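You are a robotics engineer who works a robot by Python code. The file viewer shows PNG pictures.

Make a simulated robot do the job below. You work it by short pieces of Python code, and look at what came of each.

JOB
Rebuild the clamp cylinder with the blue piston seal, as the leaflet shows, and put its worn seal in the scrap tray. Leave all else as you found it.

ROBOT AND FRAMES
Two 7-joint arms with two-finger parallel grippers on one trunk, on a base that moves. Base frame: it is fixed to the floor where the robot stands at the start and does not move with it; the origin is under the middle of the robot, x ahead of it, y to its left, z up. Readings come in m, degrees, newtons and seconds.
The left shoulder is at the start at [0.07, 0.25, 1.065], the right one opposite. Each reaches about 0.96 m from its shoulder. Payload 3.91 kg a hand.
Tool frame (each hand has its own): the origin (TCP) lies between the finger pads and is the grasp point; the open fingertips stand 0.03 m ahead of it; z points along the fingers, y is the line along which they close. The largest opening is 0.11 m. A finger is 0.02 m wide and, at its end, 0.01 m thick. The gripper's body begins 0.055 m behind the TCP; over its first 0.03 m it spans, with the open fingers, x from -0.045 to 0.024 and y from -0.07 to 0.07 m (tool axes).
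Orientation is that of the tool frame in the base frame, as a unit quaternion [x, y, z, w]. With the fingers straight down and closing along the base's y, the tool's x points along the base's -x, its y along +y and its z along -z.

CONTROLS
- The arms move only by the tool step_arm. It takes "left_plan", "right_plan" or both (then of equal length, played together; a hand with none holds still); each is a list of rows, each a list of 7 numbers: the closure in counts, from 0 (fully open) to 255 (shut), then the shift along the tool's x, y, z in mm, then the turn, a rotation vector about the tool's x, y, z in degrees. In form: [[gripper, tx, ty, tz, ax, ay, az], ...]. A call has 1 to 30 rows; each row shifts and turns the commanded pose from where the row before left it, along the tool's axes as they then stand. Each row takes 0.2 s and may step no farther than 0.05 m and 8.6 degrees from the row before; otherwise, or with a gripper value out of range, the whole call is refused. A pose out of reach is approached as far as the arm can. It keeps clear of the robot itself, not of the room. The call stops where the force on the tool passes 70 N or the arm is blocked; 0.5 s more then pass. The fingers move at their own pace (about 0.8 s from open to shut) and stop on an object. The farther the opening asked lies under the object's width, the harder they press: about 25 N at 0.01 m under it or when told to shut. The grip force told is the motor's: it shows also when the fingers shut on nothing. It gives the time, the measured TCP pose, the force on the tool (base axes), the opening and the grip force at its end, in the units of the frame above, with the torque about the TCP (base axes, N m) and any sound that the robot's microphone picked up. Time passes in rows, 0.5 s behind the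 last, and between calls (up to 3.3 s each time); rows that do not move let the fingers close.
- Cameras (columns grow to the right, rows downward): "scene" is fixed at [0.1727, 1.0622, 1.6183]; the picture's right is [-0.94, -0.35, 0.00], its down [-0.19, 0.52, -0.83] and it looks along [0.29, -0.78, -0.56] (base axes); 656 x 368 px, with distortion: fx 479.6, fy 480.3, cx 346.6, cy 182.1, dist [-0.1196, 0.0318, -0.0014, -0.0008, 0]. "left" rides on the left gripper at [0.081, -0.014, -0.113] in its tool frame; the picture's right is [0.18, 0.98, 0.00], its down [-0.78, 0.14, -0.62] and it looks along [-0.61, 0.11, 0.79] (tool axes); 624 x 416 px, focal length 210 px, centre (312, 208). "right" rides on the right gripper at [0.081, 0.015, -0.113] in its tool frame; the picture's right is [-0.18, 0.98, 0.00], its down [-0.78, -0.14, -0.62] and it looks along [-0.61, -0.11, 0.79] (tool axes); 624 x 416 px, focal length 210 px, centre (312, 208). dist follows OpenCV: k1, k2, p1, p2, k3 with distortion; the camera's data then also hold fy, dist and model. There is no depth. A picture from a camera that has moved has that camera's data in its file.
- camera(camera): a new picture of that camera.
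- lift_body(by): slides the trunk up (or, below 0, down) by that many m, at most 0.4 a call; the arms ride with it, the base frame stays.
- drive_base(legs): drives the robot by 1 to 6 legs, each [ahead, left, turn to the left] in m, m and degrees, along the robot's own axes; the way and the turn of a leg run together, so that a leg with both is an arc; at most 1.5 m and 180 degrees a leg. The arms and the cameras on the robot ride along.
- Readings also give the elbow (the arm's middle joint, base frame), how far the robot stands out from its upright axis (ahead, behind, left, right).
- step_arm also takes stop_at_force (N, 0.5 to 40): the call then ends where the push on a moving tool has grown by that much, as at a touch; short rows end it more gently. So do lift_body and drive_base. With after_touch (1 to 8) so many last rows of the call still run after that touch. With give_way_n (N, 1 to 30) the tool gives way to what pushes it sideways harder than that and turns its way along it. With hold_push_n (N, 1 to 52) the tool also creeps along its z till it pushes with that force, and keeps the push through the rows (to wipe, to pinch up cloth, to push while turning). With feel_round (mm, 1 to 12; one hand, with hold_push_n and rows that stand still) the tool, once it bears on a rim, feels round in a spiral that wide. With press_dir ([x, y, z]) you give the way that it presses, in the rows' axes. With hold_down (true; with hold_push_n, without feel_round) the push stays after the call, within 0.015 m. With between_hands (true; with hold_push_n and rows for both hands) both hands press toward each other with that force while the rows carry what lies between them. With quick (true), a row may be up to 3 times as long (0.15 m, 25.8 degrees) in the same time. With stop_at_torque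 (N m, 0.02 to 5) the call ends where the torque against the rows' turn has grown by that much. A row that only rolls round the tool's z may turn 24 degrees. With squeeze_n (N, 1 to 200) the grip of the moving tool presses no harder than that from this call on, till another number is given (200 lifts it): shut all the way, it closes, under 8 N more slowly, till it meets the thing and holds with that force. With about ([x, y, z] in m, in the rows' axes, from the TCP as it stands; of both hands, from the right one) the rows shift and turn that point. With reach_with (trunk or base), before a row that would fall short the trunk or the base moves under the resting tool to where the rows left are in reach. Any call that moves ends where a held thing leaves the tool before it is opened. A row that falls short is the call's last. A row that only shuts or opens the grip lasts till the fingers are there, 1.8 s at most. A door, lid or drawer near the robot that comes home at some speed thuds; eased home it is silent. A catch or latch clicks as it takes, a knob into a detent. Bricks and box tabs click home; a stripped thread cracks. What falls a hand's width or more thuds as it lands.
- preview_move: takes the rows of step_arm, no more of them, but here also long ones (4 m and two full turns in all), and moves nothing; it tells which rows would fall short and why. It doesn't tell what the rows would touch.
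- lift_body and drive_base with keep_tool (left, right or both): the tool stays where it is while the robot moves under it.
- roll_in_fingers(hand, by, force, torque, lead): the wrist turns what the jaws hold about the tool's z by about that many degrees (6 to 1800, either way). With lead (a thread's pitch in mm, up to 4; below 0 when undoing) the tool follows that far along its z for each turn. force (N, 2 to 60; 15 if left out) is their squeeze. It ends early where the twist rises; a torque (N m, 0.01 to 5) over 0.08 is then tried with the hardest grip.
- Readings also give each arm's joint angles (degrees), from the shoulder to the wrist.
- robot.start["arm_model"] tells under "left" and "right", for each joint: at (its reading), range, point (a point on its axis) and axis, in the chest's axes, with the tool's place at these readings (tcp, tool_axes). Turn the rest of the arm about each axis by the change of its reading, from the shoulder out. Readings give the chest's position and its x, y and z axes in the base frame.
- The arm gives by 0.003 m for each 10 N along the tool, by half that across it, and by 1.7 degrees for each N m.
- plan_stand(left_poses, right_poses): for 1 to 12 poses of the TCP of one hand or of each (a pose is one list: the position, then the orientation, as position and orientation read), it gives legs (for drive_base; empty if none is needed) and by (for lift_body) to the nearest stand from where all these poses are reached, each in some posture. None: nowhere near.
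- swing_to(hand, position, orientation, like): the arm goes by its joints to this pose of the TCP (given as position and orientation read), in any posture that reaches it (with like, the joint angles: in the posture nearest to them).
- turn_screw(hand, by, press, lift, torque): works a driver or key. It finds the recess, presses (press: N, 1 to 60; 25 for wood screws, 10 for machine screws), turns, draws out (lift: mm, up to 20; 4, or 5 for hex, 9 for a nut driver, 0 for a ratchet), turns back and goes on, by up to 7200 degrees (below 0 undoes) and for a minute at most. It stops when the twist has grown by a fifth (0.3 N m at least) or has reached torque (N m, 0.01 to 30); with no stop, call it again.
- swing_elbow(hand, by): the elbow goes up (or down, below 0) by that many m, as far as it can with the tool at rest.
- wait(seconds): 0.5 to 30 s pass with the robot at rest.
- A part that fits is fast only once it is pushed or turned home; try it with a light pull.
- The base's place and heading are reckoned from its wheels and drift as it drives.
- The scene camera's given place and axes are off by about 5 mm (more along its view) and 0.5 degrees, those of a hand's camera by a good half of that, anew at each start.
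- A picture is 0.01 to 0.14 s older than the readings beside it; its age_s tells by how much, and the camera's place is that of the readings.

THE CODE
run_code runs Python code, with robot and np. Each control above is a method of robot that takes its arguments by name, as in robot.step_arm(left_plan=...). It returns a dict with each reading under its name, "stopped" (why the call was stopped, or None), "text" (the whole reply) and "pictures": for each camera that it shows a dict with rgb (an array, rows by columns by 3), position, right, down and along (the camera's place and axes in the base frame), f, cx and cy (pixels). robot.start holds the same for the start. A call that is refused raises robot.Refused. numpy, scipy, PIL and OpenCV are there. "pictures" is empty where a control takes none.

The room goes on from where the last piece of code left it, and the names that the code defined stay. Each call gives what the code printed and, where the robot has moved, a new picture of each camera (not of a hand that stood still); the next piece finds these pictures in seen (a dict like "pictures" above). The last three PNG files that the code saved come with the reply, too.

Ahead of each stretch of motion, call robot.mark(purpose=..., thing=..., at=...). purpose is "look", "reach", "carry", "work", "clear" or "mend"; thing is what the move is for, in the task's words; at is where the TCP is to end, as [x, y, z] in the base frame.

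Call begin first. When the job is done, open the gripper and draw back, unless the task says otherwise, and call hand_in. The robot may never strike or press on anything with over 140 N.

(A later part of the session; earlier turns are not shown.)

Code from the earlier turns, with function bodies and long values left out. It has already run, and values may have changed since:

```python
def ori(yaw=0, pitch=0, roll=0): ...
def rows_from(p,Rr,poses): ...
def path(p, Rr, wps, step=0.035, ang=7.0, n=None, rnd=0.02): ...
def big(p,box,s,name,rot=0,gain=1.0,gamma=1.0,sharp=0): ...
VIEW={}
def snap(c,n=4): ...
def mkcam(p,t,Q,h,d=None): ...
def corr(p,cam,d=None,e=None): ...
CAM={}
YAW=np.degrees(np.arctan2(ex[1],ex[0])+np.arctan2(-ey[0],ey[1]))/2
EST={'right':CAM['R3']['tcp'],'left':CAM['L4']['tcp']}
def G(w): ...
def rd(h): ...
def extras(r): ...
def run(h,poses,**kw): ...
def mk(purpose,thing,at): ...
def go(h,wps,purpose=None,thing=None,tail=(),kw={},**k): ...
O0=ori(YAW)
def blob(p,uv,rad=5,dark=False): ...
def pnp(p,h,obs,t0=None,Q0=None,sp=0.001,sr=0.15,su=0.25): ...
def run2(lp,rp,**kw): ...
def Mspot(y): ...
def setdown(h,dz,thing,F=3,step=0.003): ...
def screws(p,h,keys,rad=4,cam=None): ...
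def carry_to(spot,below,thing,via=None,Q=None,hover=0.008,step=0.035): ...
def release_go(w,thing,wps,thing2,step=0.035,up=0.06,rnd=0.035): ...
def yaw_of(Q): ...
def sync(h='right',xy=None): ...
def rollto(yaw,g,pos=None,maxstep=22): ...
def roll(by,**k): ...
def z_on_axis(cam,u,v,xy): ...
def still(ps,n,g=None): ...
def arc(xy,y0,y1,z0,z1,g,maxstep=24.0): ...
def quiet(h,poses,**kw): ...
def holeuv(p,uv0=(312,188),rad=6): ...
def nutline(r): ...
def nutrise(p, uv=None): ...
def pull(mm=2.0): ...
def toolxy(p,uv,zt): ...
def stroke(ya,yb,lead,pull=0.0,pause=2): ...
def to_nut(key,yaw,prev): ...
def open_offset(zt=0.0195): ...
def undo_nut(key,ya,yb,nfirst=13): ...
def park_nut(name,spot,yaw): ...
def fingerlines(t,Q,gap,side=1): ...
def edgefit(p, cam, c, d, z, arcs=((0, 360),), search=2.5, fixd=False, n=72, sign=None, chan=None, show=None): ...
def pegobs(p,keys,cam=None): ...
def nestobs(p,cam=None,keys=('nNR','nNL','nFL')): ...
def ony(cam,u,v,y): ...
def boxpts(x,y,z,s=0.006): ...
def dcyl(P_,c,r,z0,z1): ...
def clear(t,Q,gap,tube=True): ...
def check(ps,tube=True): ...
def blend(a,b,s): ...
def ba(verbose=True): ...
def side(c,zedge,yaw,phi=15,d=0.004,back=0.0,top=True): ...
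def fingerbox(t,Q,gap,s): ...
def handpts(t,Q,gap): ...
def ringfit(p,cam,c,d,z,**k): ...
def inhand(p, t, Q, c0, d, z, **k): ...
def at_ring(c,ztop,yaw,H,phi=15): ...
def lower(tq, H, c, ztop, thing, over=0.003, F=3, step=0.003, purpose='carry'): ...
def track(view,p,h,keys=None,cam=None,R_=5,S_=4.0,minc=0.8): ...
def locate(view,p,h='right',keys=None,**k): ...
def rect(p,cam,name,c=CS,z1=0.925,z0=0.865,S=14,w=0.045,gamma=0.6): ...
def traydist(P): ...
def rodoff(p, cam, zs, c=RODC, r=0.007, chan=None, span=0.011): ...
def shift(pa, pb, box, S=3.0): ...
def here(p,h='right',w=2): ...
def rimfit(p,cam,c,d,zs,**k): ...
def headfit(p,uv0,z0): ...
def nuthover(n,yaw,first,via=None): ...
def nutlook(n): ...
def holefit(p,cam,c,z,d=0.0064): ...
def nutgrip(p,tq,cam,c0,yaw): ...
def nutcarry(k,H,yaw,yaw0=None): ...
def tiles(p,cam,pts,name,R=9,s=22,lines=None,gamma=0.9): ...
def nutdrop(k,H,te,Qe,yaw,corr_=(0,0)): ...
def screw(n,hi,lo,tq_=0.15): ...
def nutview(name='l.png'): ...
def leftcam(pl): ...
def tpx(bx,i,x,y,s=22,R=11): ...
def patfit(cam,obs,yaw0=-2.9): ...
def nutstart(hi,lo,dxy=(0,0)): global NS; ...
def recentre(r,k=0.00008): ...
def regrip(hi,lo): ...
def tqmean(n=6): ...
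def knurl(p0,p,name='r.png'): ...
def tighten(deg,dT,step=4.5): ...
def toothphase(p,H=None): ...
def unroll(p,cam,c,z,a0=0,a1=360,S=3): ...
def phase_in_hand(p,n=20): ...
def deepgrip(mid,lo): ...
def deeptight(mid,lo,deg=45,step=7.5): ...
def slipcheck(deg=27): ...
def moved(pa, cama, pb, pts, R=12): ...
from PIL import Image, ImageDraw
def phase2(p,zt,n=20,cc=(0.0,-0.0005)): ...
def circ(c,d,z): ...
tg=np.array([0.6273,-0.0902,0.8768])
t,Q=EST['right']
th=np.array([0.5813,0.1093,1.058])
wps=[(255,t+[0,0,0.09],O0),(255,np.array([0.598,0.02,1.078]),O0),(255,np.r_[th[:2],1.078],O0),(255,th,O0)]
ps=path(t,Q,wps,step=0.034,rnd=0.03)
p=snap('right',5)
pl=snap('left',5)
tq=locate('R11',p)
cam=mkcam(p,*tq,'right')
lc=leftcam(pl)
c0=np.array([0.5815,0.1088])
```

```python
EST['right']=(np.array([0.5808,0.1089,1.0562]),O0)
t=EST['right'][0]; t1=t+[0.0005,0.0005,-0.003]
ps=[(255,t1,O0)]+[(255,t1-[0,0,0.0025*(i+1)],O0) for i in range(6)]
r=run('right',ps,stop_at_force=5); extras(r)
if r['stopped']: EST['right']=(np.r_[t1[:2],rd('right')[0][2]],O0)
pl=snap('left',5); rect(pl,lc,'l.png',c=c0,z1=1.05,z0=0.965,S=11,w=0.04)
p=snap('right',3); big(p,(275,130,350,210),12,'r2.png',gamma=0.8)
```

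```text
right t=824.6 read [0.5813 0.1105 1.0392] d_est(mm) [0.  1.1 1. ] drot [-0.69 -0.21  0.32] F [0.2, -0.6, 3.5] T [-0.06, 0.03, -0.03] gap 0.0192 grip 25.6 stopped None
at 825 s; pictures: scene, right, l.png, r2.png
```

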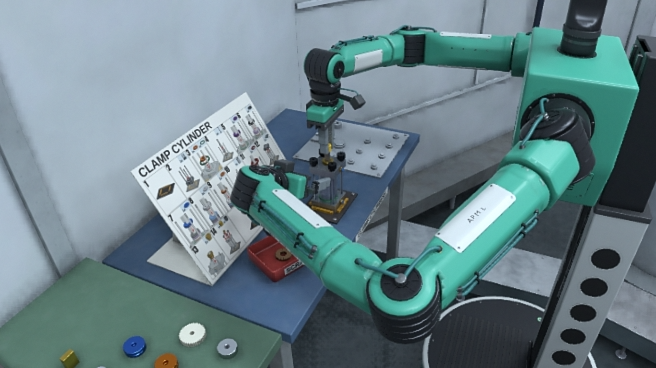

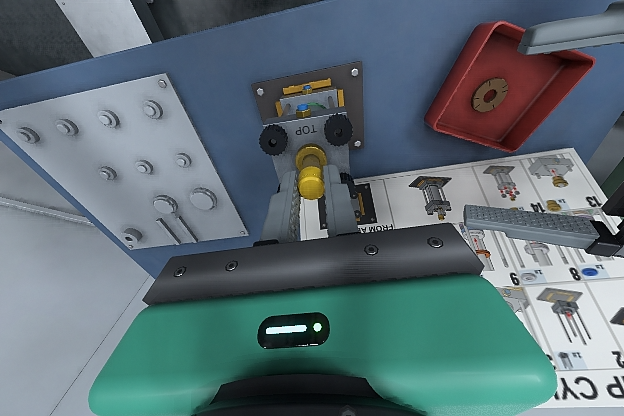

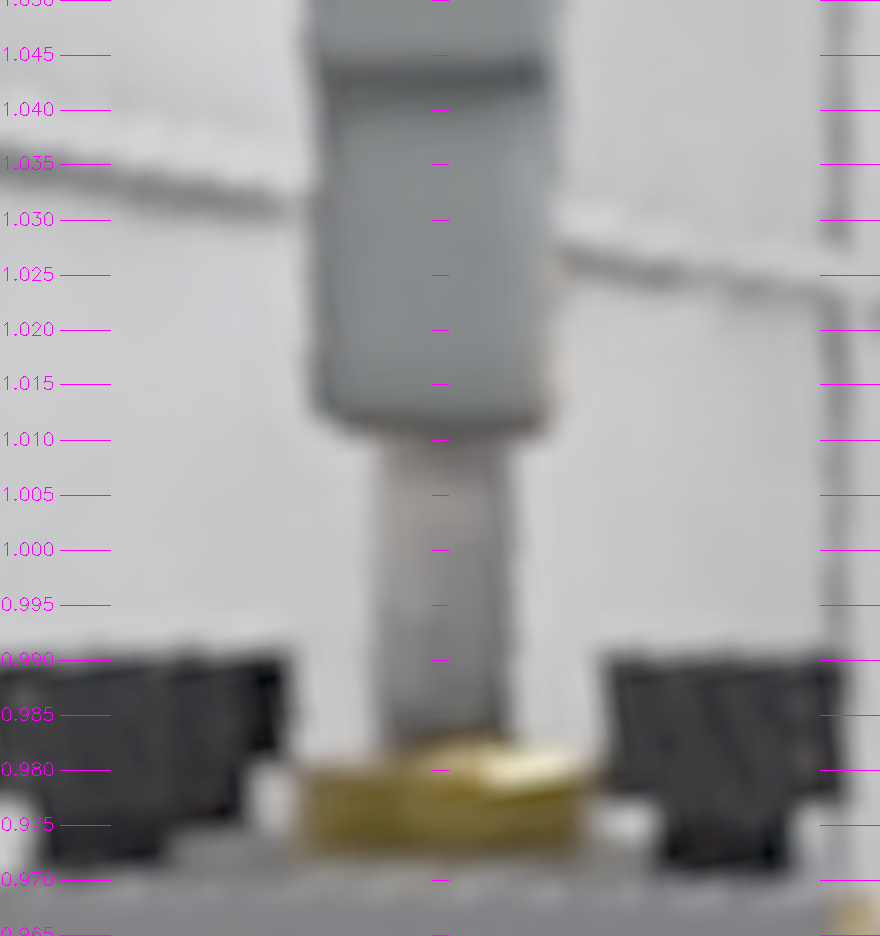

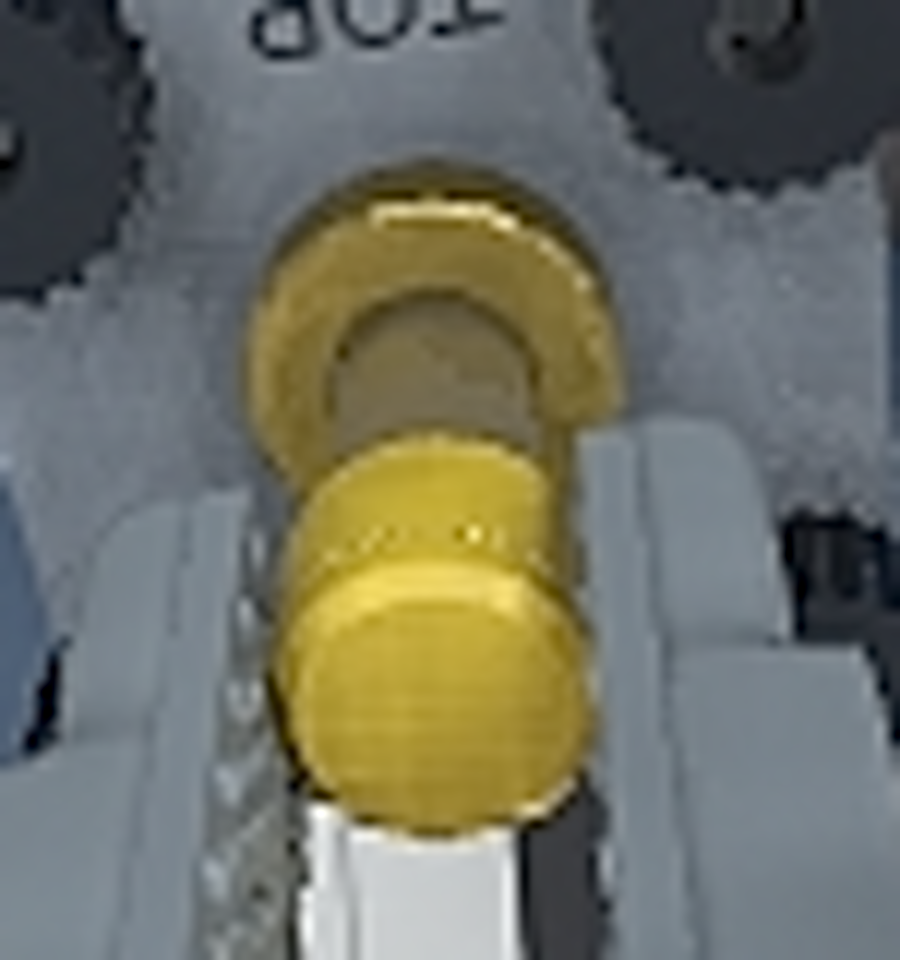

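```python
t,Q=EST['right']; PA=p
mk('work','yellow cap',t-[0,0,0.002])
r=run('right',[(255,t,Q)]*7,hold_push_n=18); print(r['text'])
p=snap('right',3); big(p,(275,130,350,210),12,'r2.png',gamma=0.8)
pl=snap('left',5); rect(pl,lc,'l.png',c=c0,z1=1.05,z0=0.965,S=11,w=0.04)
```

```text
right t=826.3 read [0.5818 0.1094 1.0383] d_est(mm) [0.5 0.  0.1] drot [-0.58 -0.21  0.32] F [-0.7, -2.1, 16.1] T [-0.06, 0.04, 0.02] gap 0.0193 grip 24.9 stopped None
  >> ['heard: snap']
time: 826.3
left_position: [0.5867, 0.2623, 1.0219]
left_orientation: [0.611, 0.579, -0.39, 0.373]
left_ft_force: [0.6, -0.5, 0.8]
left_mean force: [0.07, 0.12, -0.23]
left_ft_torque: [0.04, -0.03, -0.02]
left_finger_gap: 0.11
left_grip_force: 0.1
left_joint angles: [58.4, 60.5, -60.1, 92.8, 137.2, -68.3, -76.9]
left_elbow: [0.255, 0.5908, 1.091]
right_position: [0.5818, 0.1094, 1.0383]
right_orientation: [0.024, 1.0, -0.005, 0.002]
right_ft_force: [-0.7, -2.1, 16.1]
right_mean force: [-0.07, -1.54, 14.97]
right_ft_torque: [-0.06, 0.04, 0.02]
right_finger_gap: 0.0193
right_grip_force: 24.9
right_joint angles: [86.7, 1.4, -80.3, 78.2, 84.2, -99.0, 78.8]
right_elbow: [0.4663, -0.2392, 1.1742]
right joints allow a turn about the tool's z of: [90.0, -250.0]
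trunk travel left (down, up): [-0.629, 0.311]
robot x, y, heading: [0.0013, -0.0007, -0.1]
stands out: [0.659, 0.29, 0.671, 0.312]
chest position: [0.003, 0.0014, 1.1949]
chest axes: [[1.0, -0.0001, -0.0026], [0.0001, 1.0, -0.0012], [0.0026, 0.0012, 1.0]]
heard: snap
at 826 s; pictures: scene, r2.png, l.png
```

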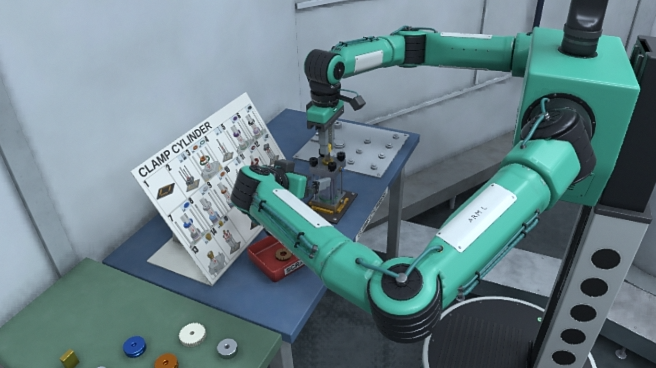

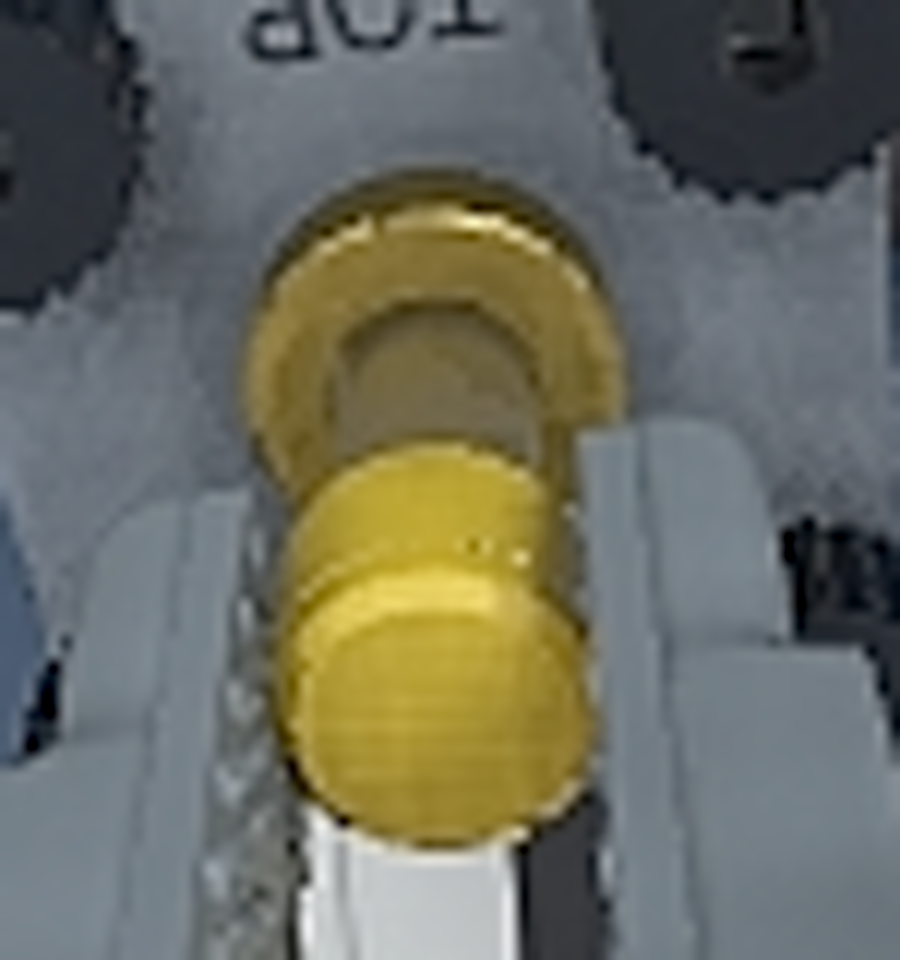

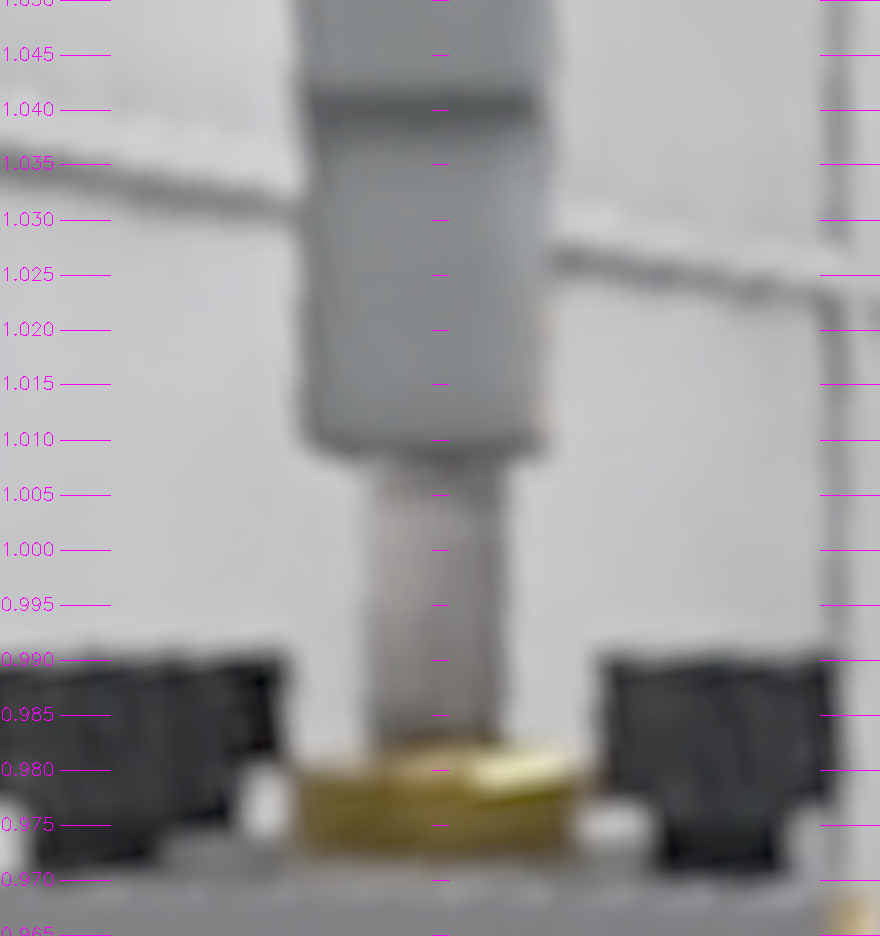

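```python
print(p['read'].get('right_ft_force'))
t=np.array([0.5815,0.1092,1.0383]); EST['right']=(t,O0); PB=p
mk('work','yellow cap',t+[0,0,0.004])
ps=[(255,t+[0,0,0.002],O0),(255,t+[0,0,0.004],O0)]; ps=still(ps,3)
r=run('right',ps); print(r.get('right_mean force')); extras(r)
p=snap('right',3); big(p,(275,130,350,210),12,'r2.png',gamma=0.8)
pl2=snap('left',5); rect(pl2,lc,'l.png',c=c0,z1=1.05,z0=0.965,S=11,w=0.04)
```

```text
[-0.7, -2.1, 16.1]
right t=827.3 read [0.5818 0.1094 1.0383] d_est(mm) [ 0.3  0.2 -4. ] drot [-0.58 -0.21  0.32] F [0.6, -1.3, 9.0] T [-0.05, 0.02, 0.01] gap 0.0192 grip 24.4 stopped None
[0.24, -1.78, 8.52]
at 827 s; pictures: scene, r2.png, l.png
```

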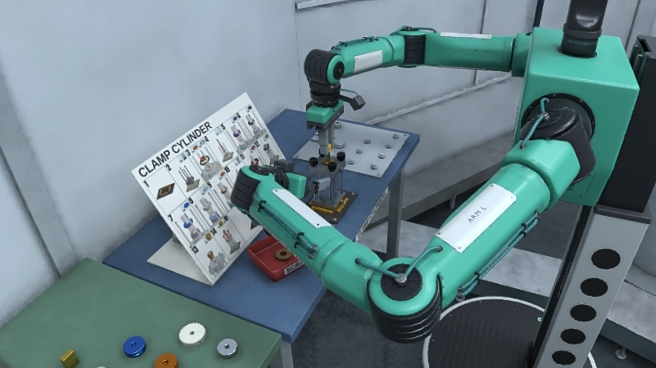

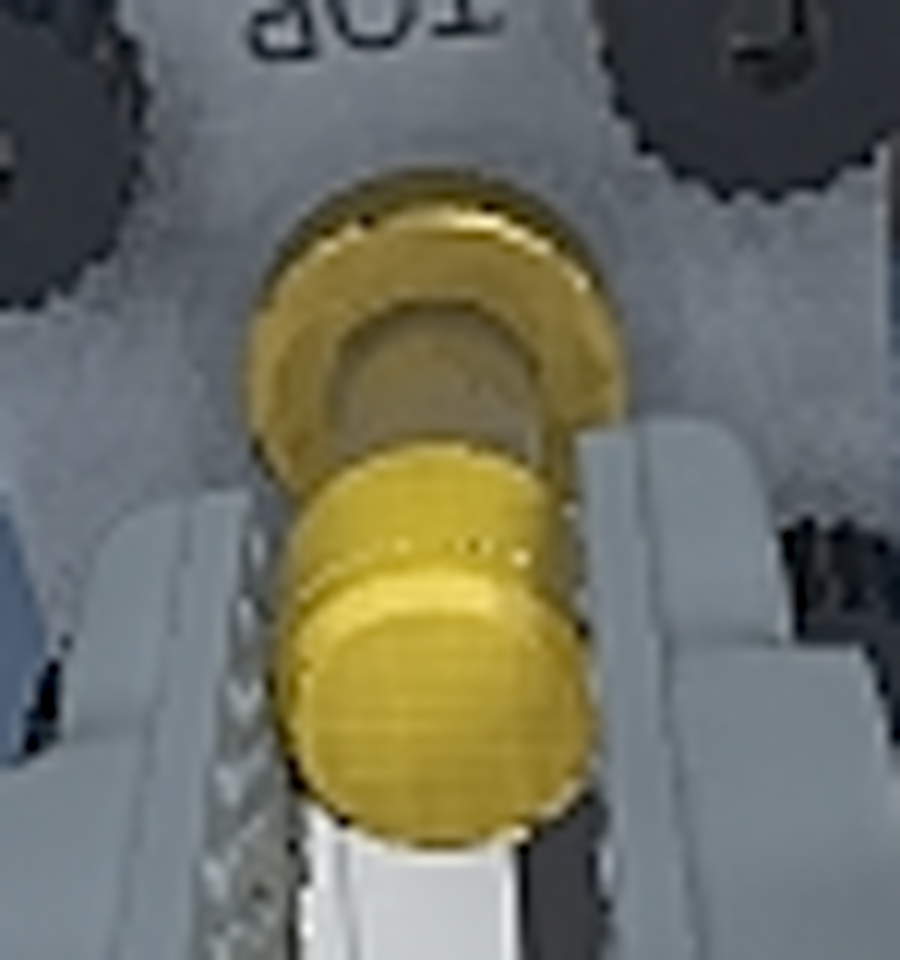

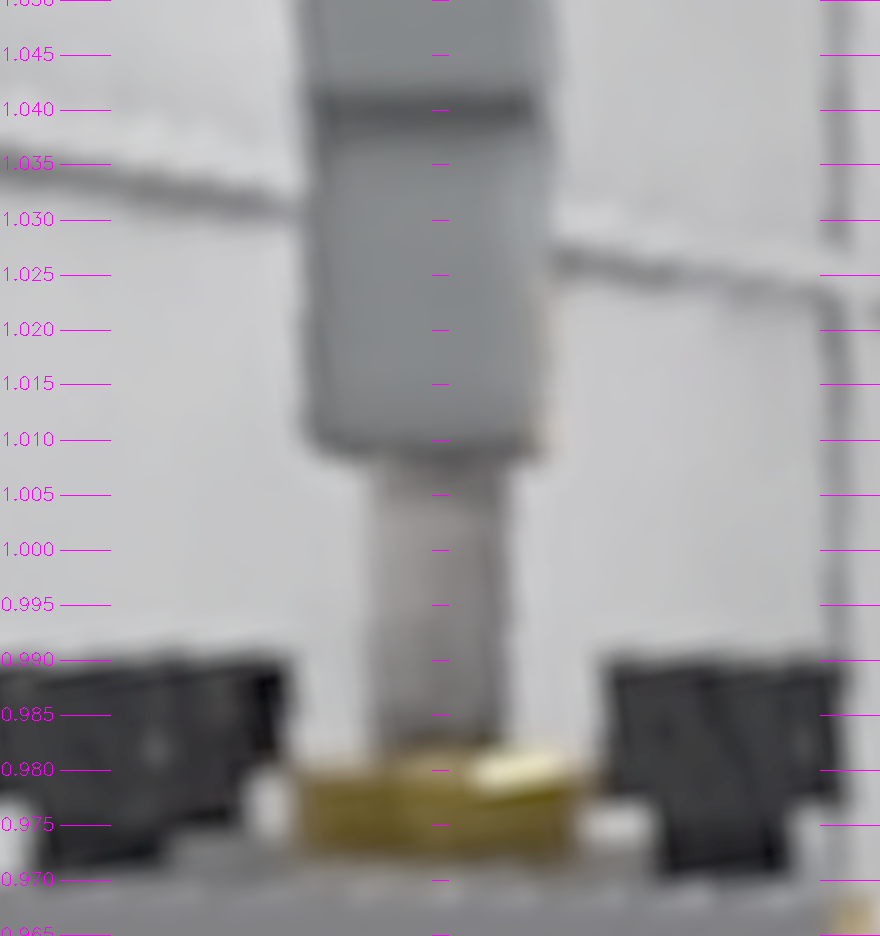

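```python
t=EST['right'][0]
mk('work','yellow cap',[0.5815,0.1092,1.041])
ps=[(255,t+[0,-0.0003,0.003],O0),(255,t+[0,-0.0005,0.006],O0),(255,t+[0,-0.0005,0.008],O0)]; ps=still(ps,3)
r=run('right',ps); print(r.get('right_mean force')); extras(r)
p=snap('right',3); big(p,(275,130,350,210),12,'r2.png',gamma=0.8)
pl2=snap('left',5); rect(pl2,lc,'l.png',c=c0,z1=1.05,z0=0.965,S=11,w=0.04)
```

```text
right t=828.6 read [0.5823 0.1102 1.0411] d_est(mm) [ 0.8  1.5 -9.2] drot [-0.58 -0.1   0.32] F [0.5, 0.3, -2.8] T [0.01, -0.01, -0.01] gap 0.0192 grip 24.7 stopped None
[0.42, 0.02, -2.05]
at 829 s; pictures: scene, right, r2.png, l.png
```

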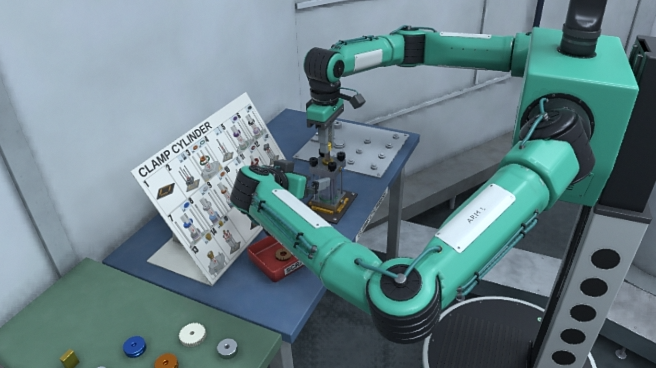

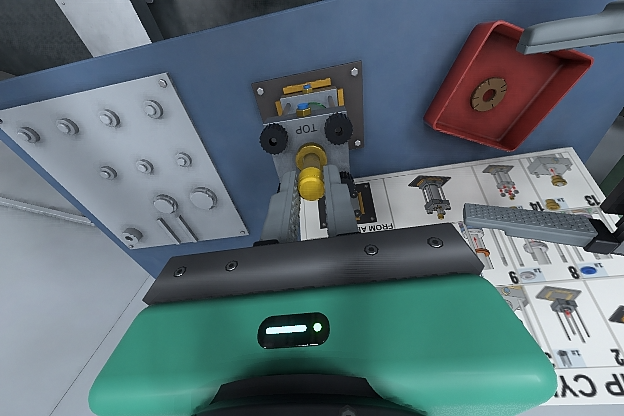

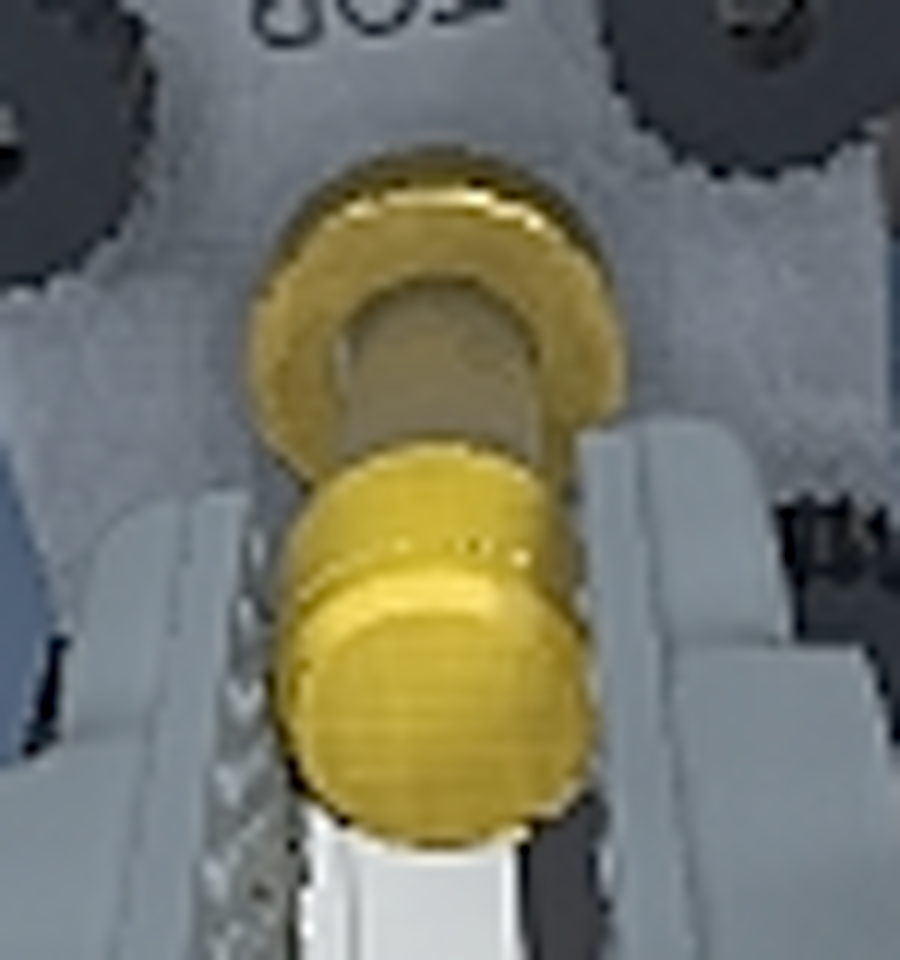

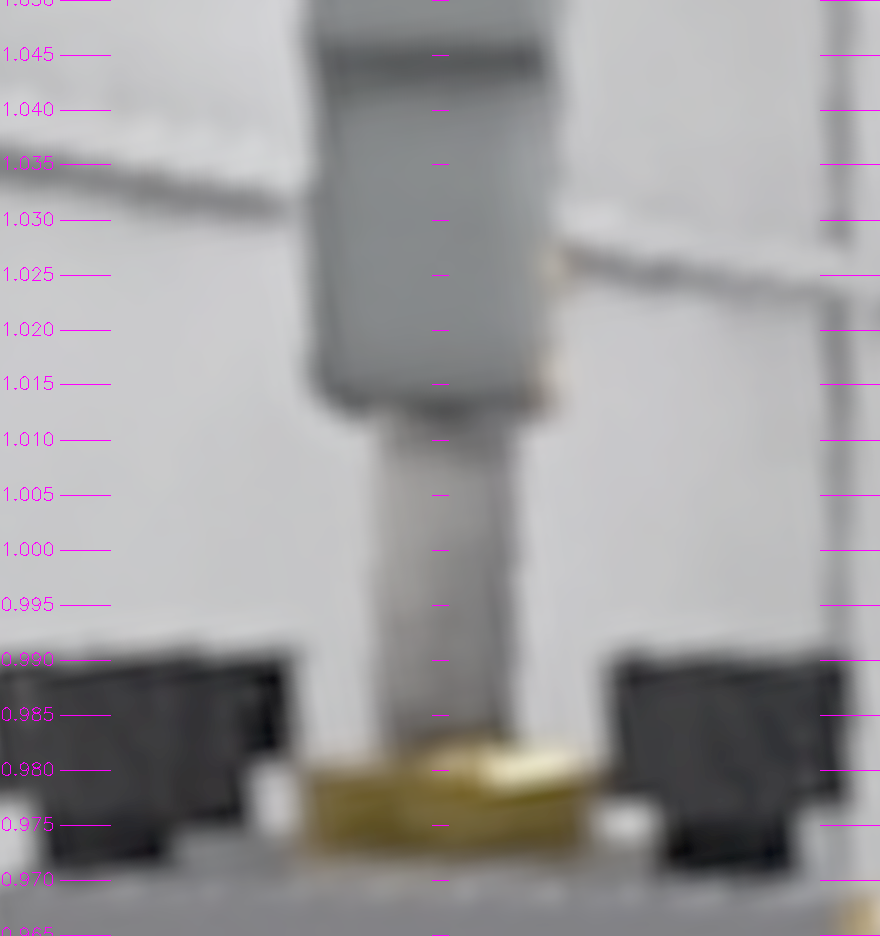

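```python
t=np.array([0.582,0.1095,1.0411]); EST['right']=(t,O0)
mk('work','yellow cap',t-[0,0,0.003])
ps=[(255,t-[0,0,0.003],O0),(255,t-[0,0,0.0058],O0)]; ps=still(ps,2)
r=run('right',ps); print(r.get('right_mean force')); extras(r)
pl2=snap('left',5); rect(pl2,lc,'l.png',c=c0,z1=1.05,z0=0.965,S=11,w=0.04)
```

```text
right t=829.5 read [0.5811 0.11   1.0377] d_est(mm) [-0.9  0.5  2.4] drot [-0.58 -0.21  0.32] F [-0.2, -0.6, 0.9] T [0.0, -0.08, -0.02] gap 0.0192 grip 25.3 stopped None
[0.14, -0.25, 0.43]
at 830 s; pictures: scene, right, l.png
```

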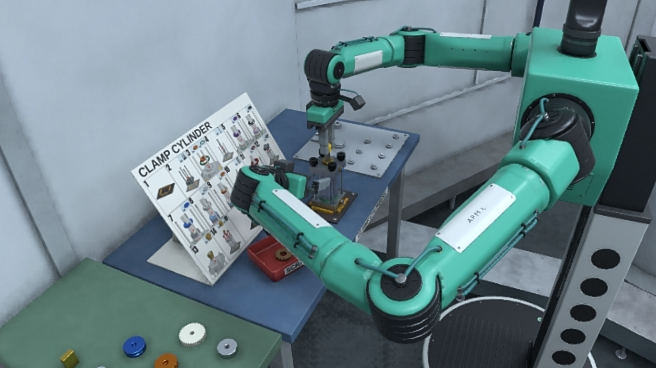

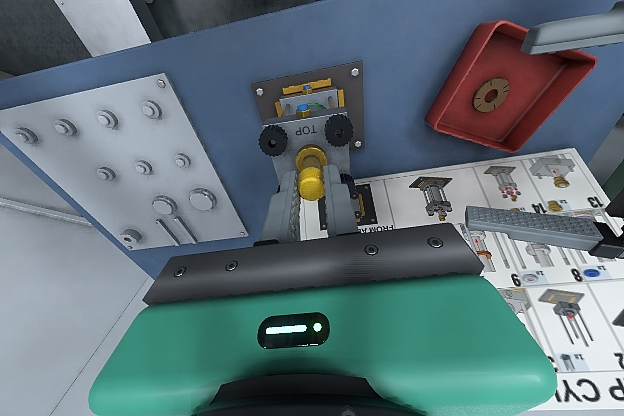

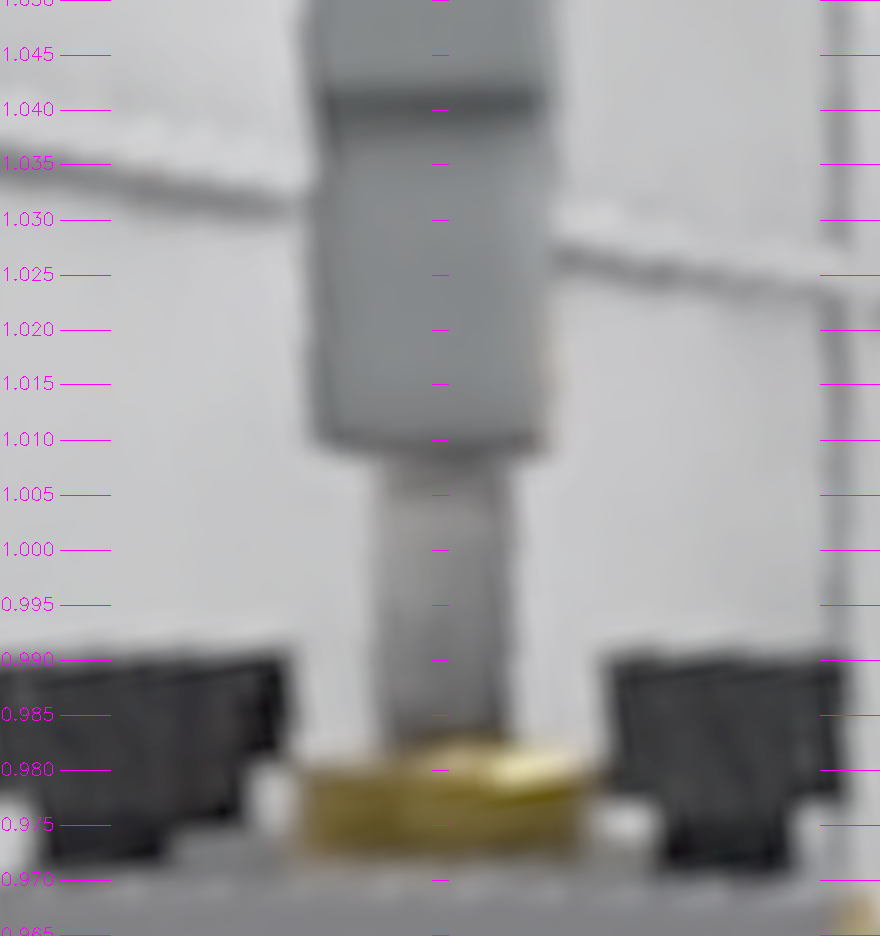

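```python
t,Q=EST['right']; te=np.array([0.52,-0.04,1.15])
ps=[(G(0.045),t,Q)]+path(t,Q,[(G(0.06),t+[0,0,0.08],O0),(0,te,O0)],step=0.035,rnd=0.035)
print([q[1].round(3) for q in ps])
mk('clear','yellow cap',te); r=run('right',ps); extras(r)
pl=snap('left',5); lc=leftcam(pl)
rect(pl,lc,'l.png',c=c0,z1=1.04,z0=0.85,S=6,w=0.06)
v=VIEW['L4']; print(type(v), v.keys() if isinstance(v,dict) else len(v))
```

```text
[array([0.582, 0.11 , 1.035]), array([0.582, 0.11 , 1.052]), array([0.582, 0.109, 1.083]), array([0.579, 0.102, 1.107]), array([0.571, 0.083, 1.121]), array([0.56 , 0.056, 1.128]), array([0.548, 0.028, 1.134]), array([0.537, 0.   , 1.141]), array([ 0.525, -0.028,  1.147]), array([ 0.52, -0.04,  1.15])]
right t=832.2 read [ 0.5194 -0.0393  1.1531] d_est(mm) [-0.6  0.7  3.1] drot [-0.58 -0.21  0.09] F [0.7, -0.3, -0.8] T [-0.01, -0.01, 0.01] gap 0.1097 grip 0.1 stopped None
tracked ['jNL', 'kNL', 'nNR', 'cNL', 'bNL', 'nFL']
pnp d(mm) [0.03 2.18 0.95] drot [-0.03 -0.14 -0.04] sd [0.49 1.05 0.66] res [-0.8 -0.3 -0.1 -0.1 -0.   0.1  0.9  0.2 -0.5 -0.1  0.9  0.3]
  true-est mm [-0.   3.5  1.5] rot [-0.2  -0.2   0.03]
<class 'tuple'> 2
at 832 s; pictures: scene, right, l.png
```

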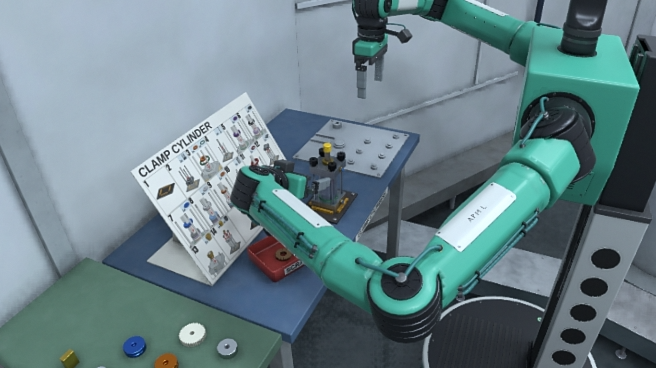

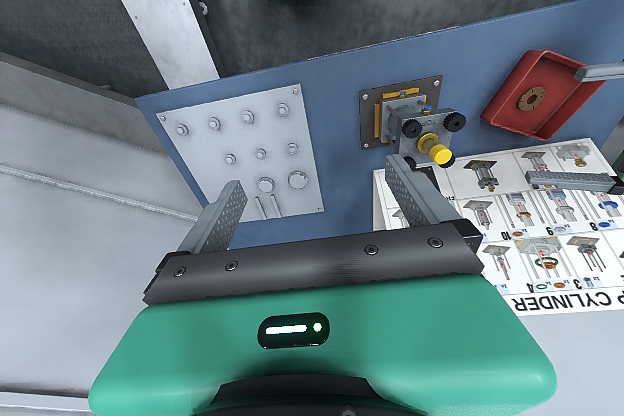

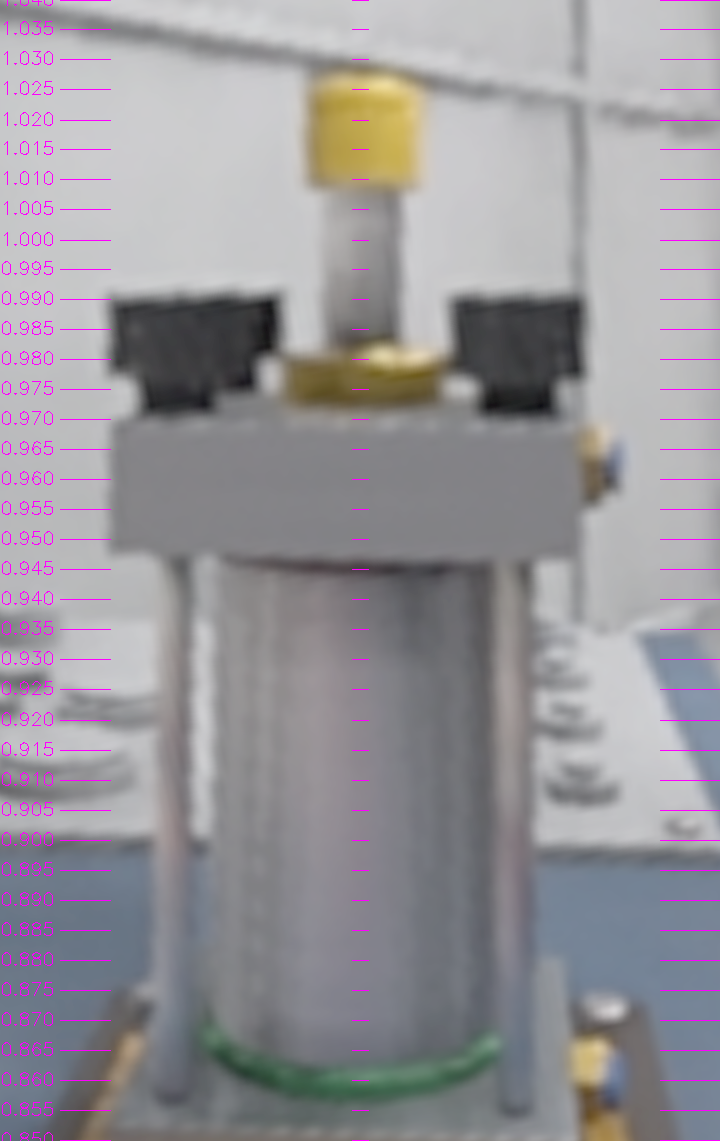

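```python
ref=VIEW['L4'][0]; cr=CAM.get('L4') or corr(ref,'left'); print(cr['position'],lc['position'])
rect(ref,cr,'a.png',c=c0,z1=1.04,z0=0.85,S=6,w=0.055); rect(pl,lc,'b.png',c=c0,z1=1.04,z0=0.85,S=6,w=0.055)
A,B=Image.open('a.png'),Image.open('b.png'); im=Image.new('RGB',(A.width+B.width,A.height)); im.paste(A,(0,0)); im.paste(B,(A.width,0)); im.save('cmp.png')
pr=snap('right',5); big(pr,(340,30,624,200),4,'r.png',gamma=0.8)
```

```text
[0.5202 0.4163 1.0054] [0.5796 0.4049 0.9956]
at 832 s; pictures: b.png, cmp.png, r.png
```

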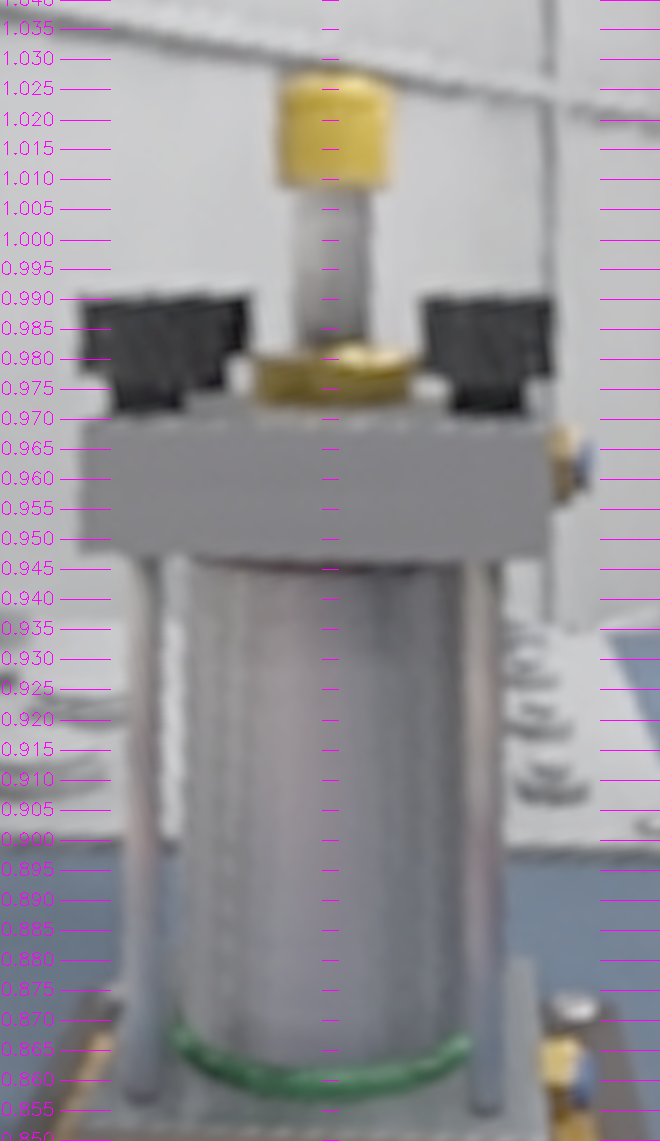

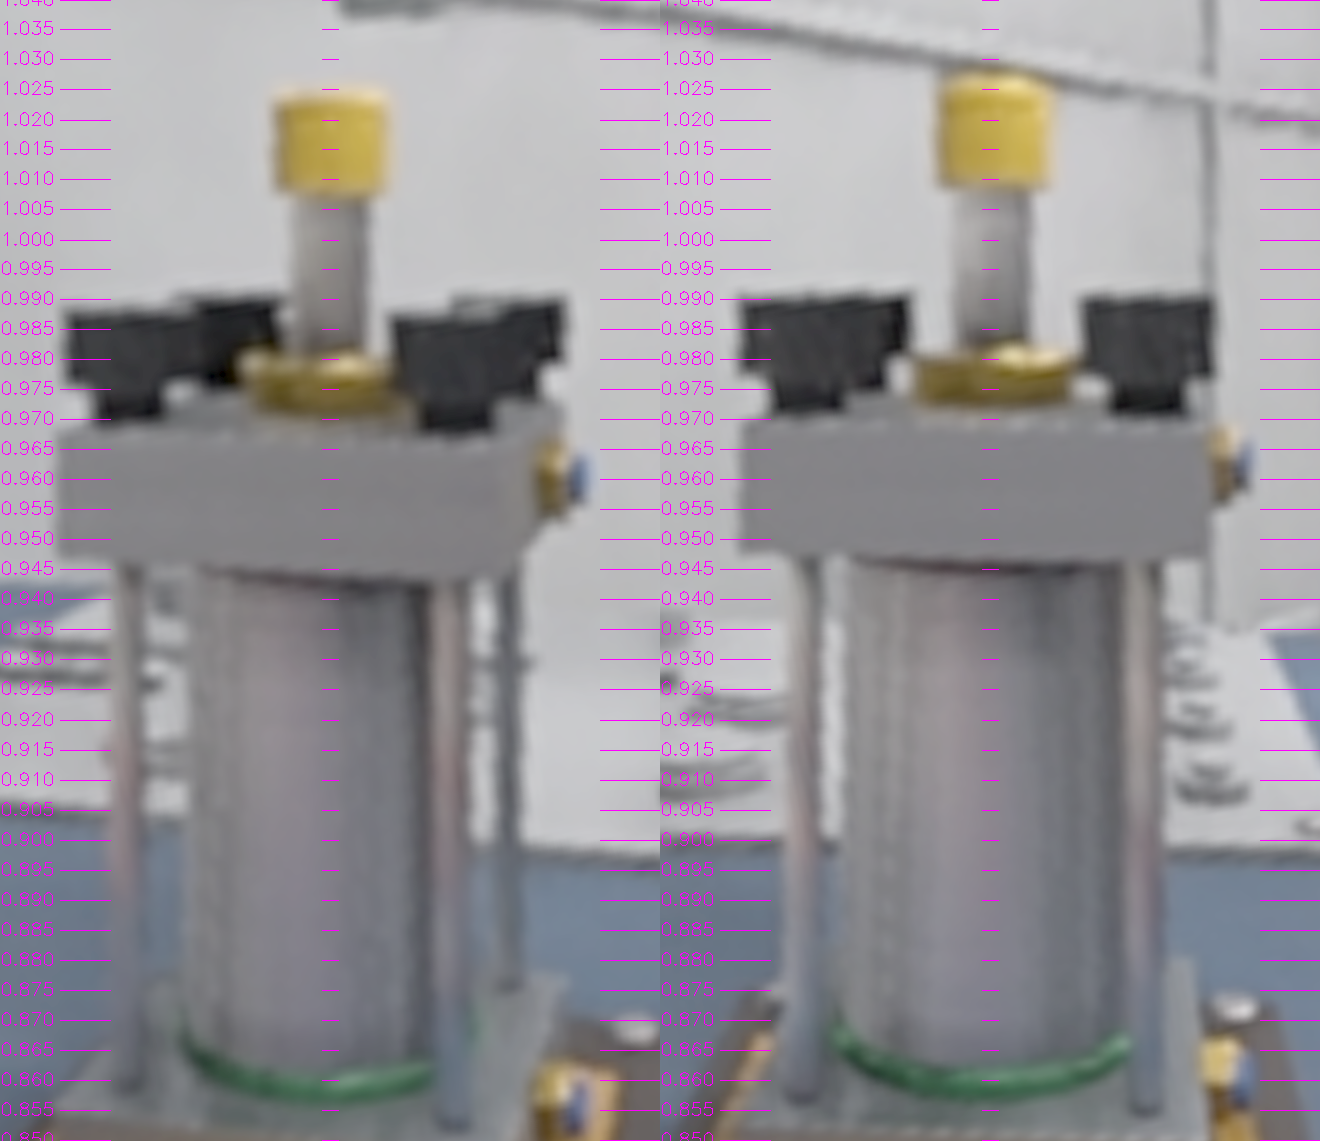

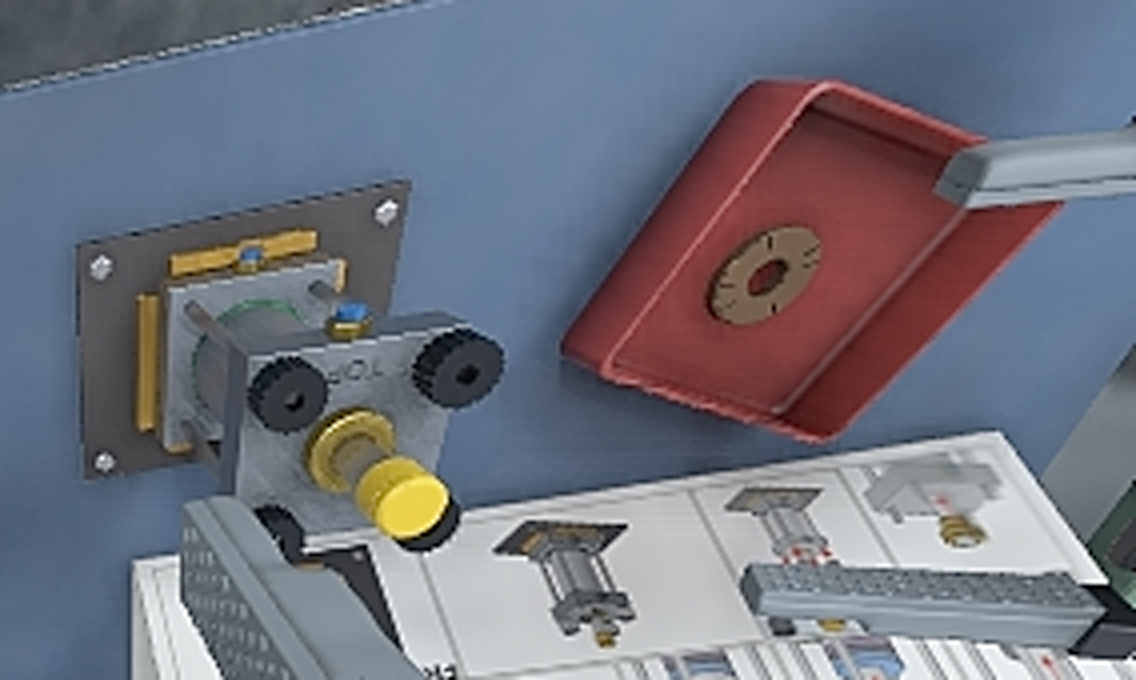

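```python
print(robot.start['left_position'],robot.start['left_orientation'],robot.start['left_elbow'])
t,Q=EST['left']; te=np.array([0.50,0.31,1.13]); Qe=ori(YAW-75,50)
psL=path(t,Q,[(0,te,Qe)],step=0.03); rows=rows_from(t,Q,psL); print(len(rows))
print(robot.preview_move(left_plan=rows)['text'])
```

```text
[0.4929, -0.0854, 1.0286] [0.0, 1.0, 0.0, 0.0] [0.4715, 0.2532, 1.0627]
6
every row is in reach
at 832 s; pictures: scene
```

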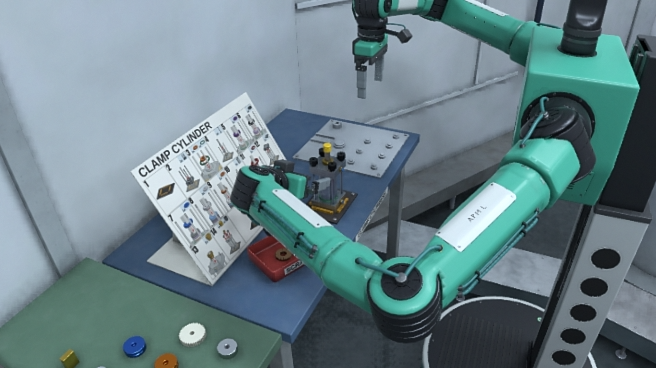

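```python
mk('clear','clamp cylinder',te); r=run('left',psL); extras(r)
ps_=snap('scene',5); s0=robot.start['pictures']['scene']
big(s0,(60,60,460,368),3,'s0.png'); big(ps_,(60,60,460,368),3,'s1.png')
```

```text
left t=834.6 read [0.498  0.3122 1.1318] d_est(mm) [-2.   2.2  1.8] drot [-0.12 -0.19 -0.02] F [0.5, -0.4, 0.6] T [-0.01, 0.03, -0.04] gap 0.11 grip 0.0 stopped None
at 835 s; pictures: scene, left, s0.png, s1.png
```

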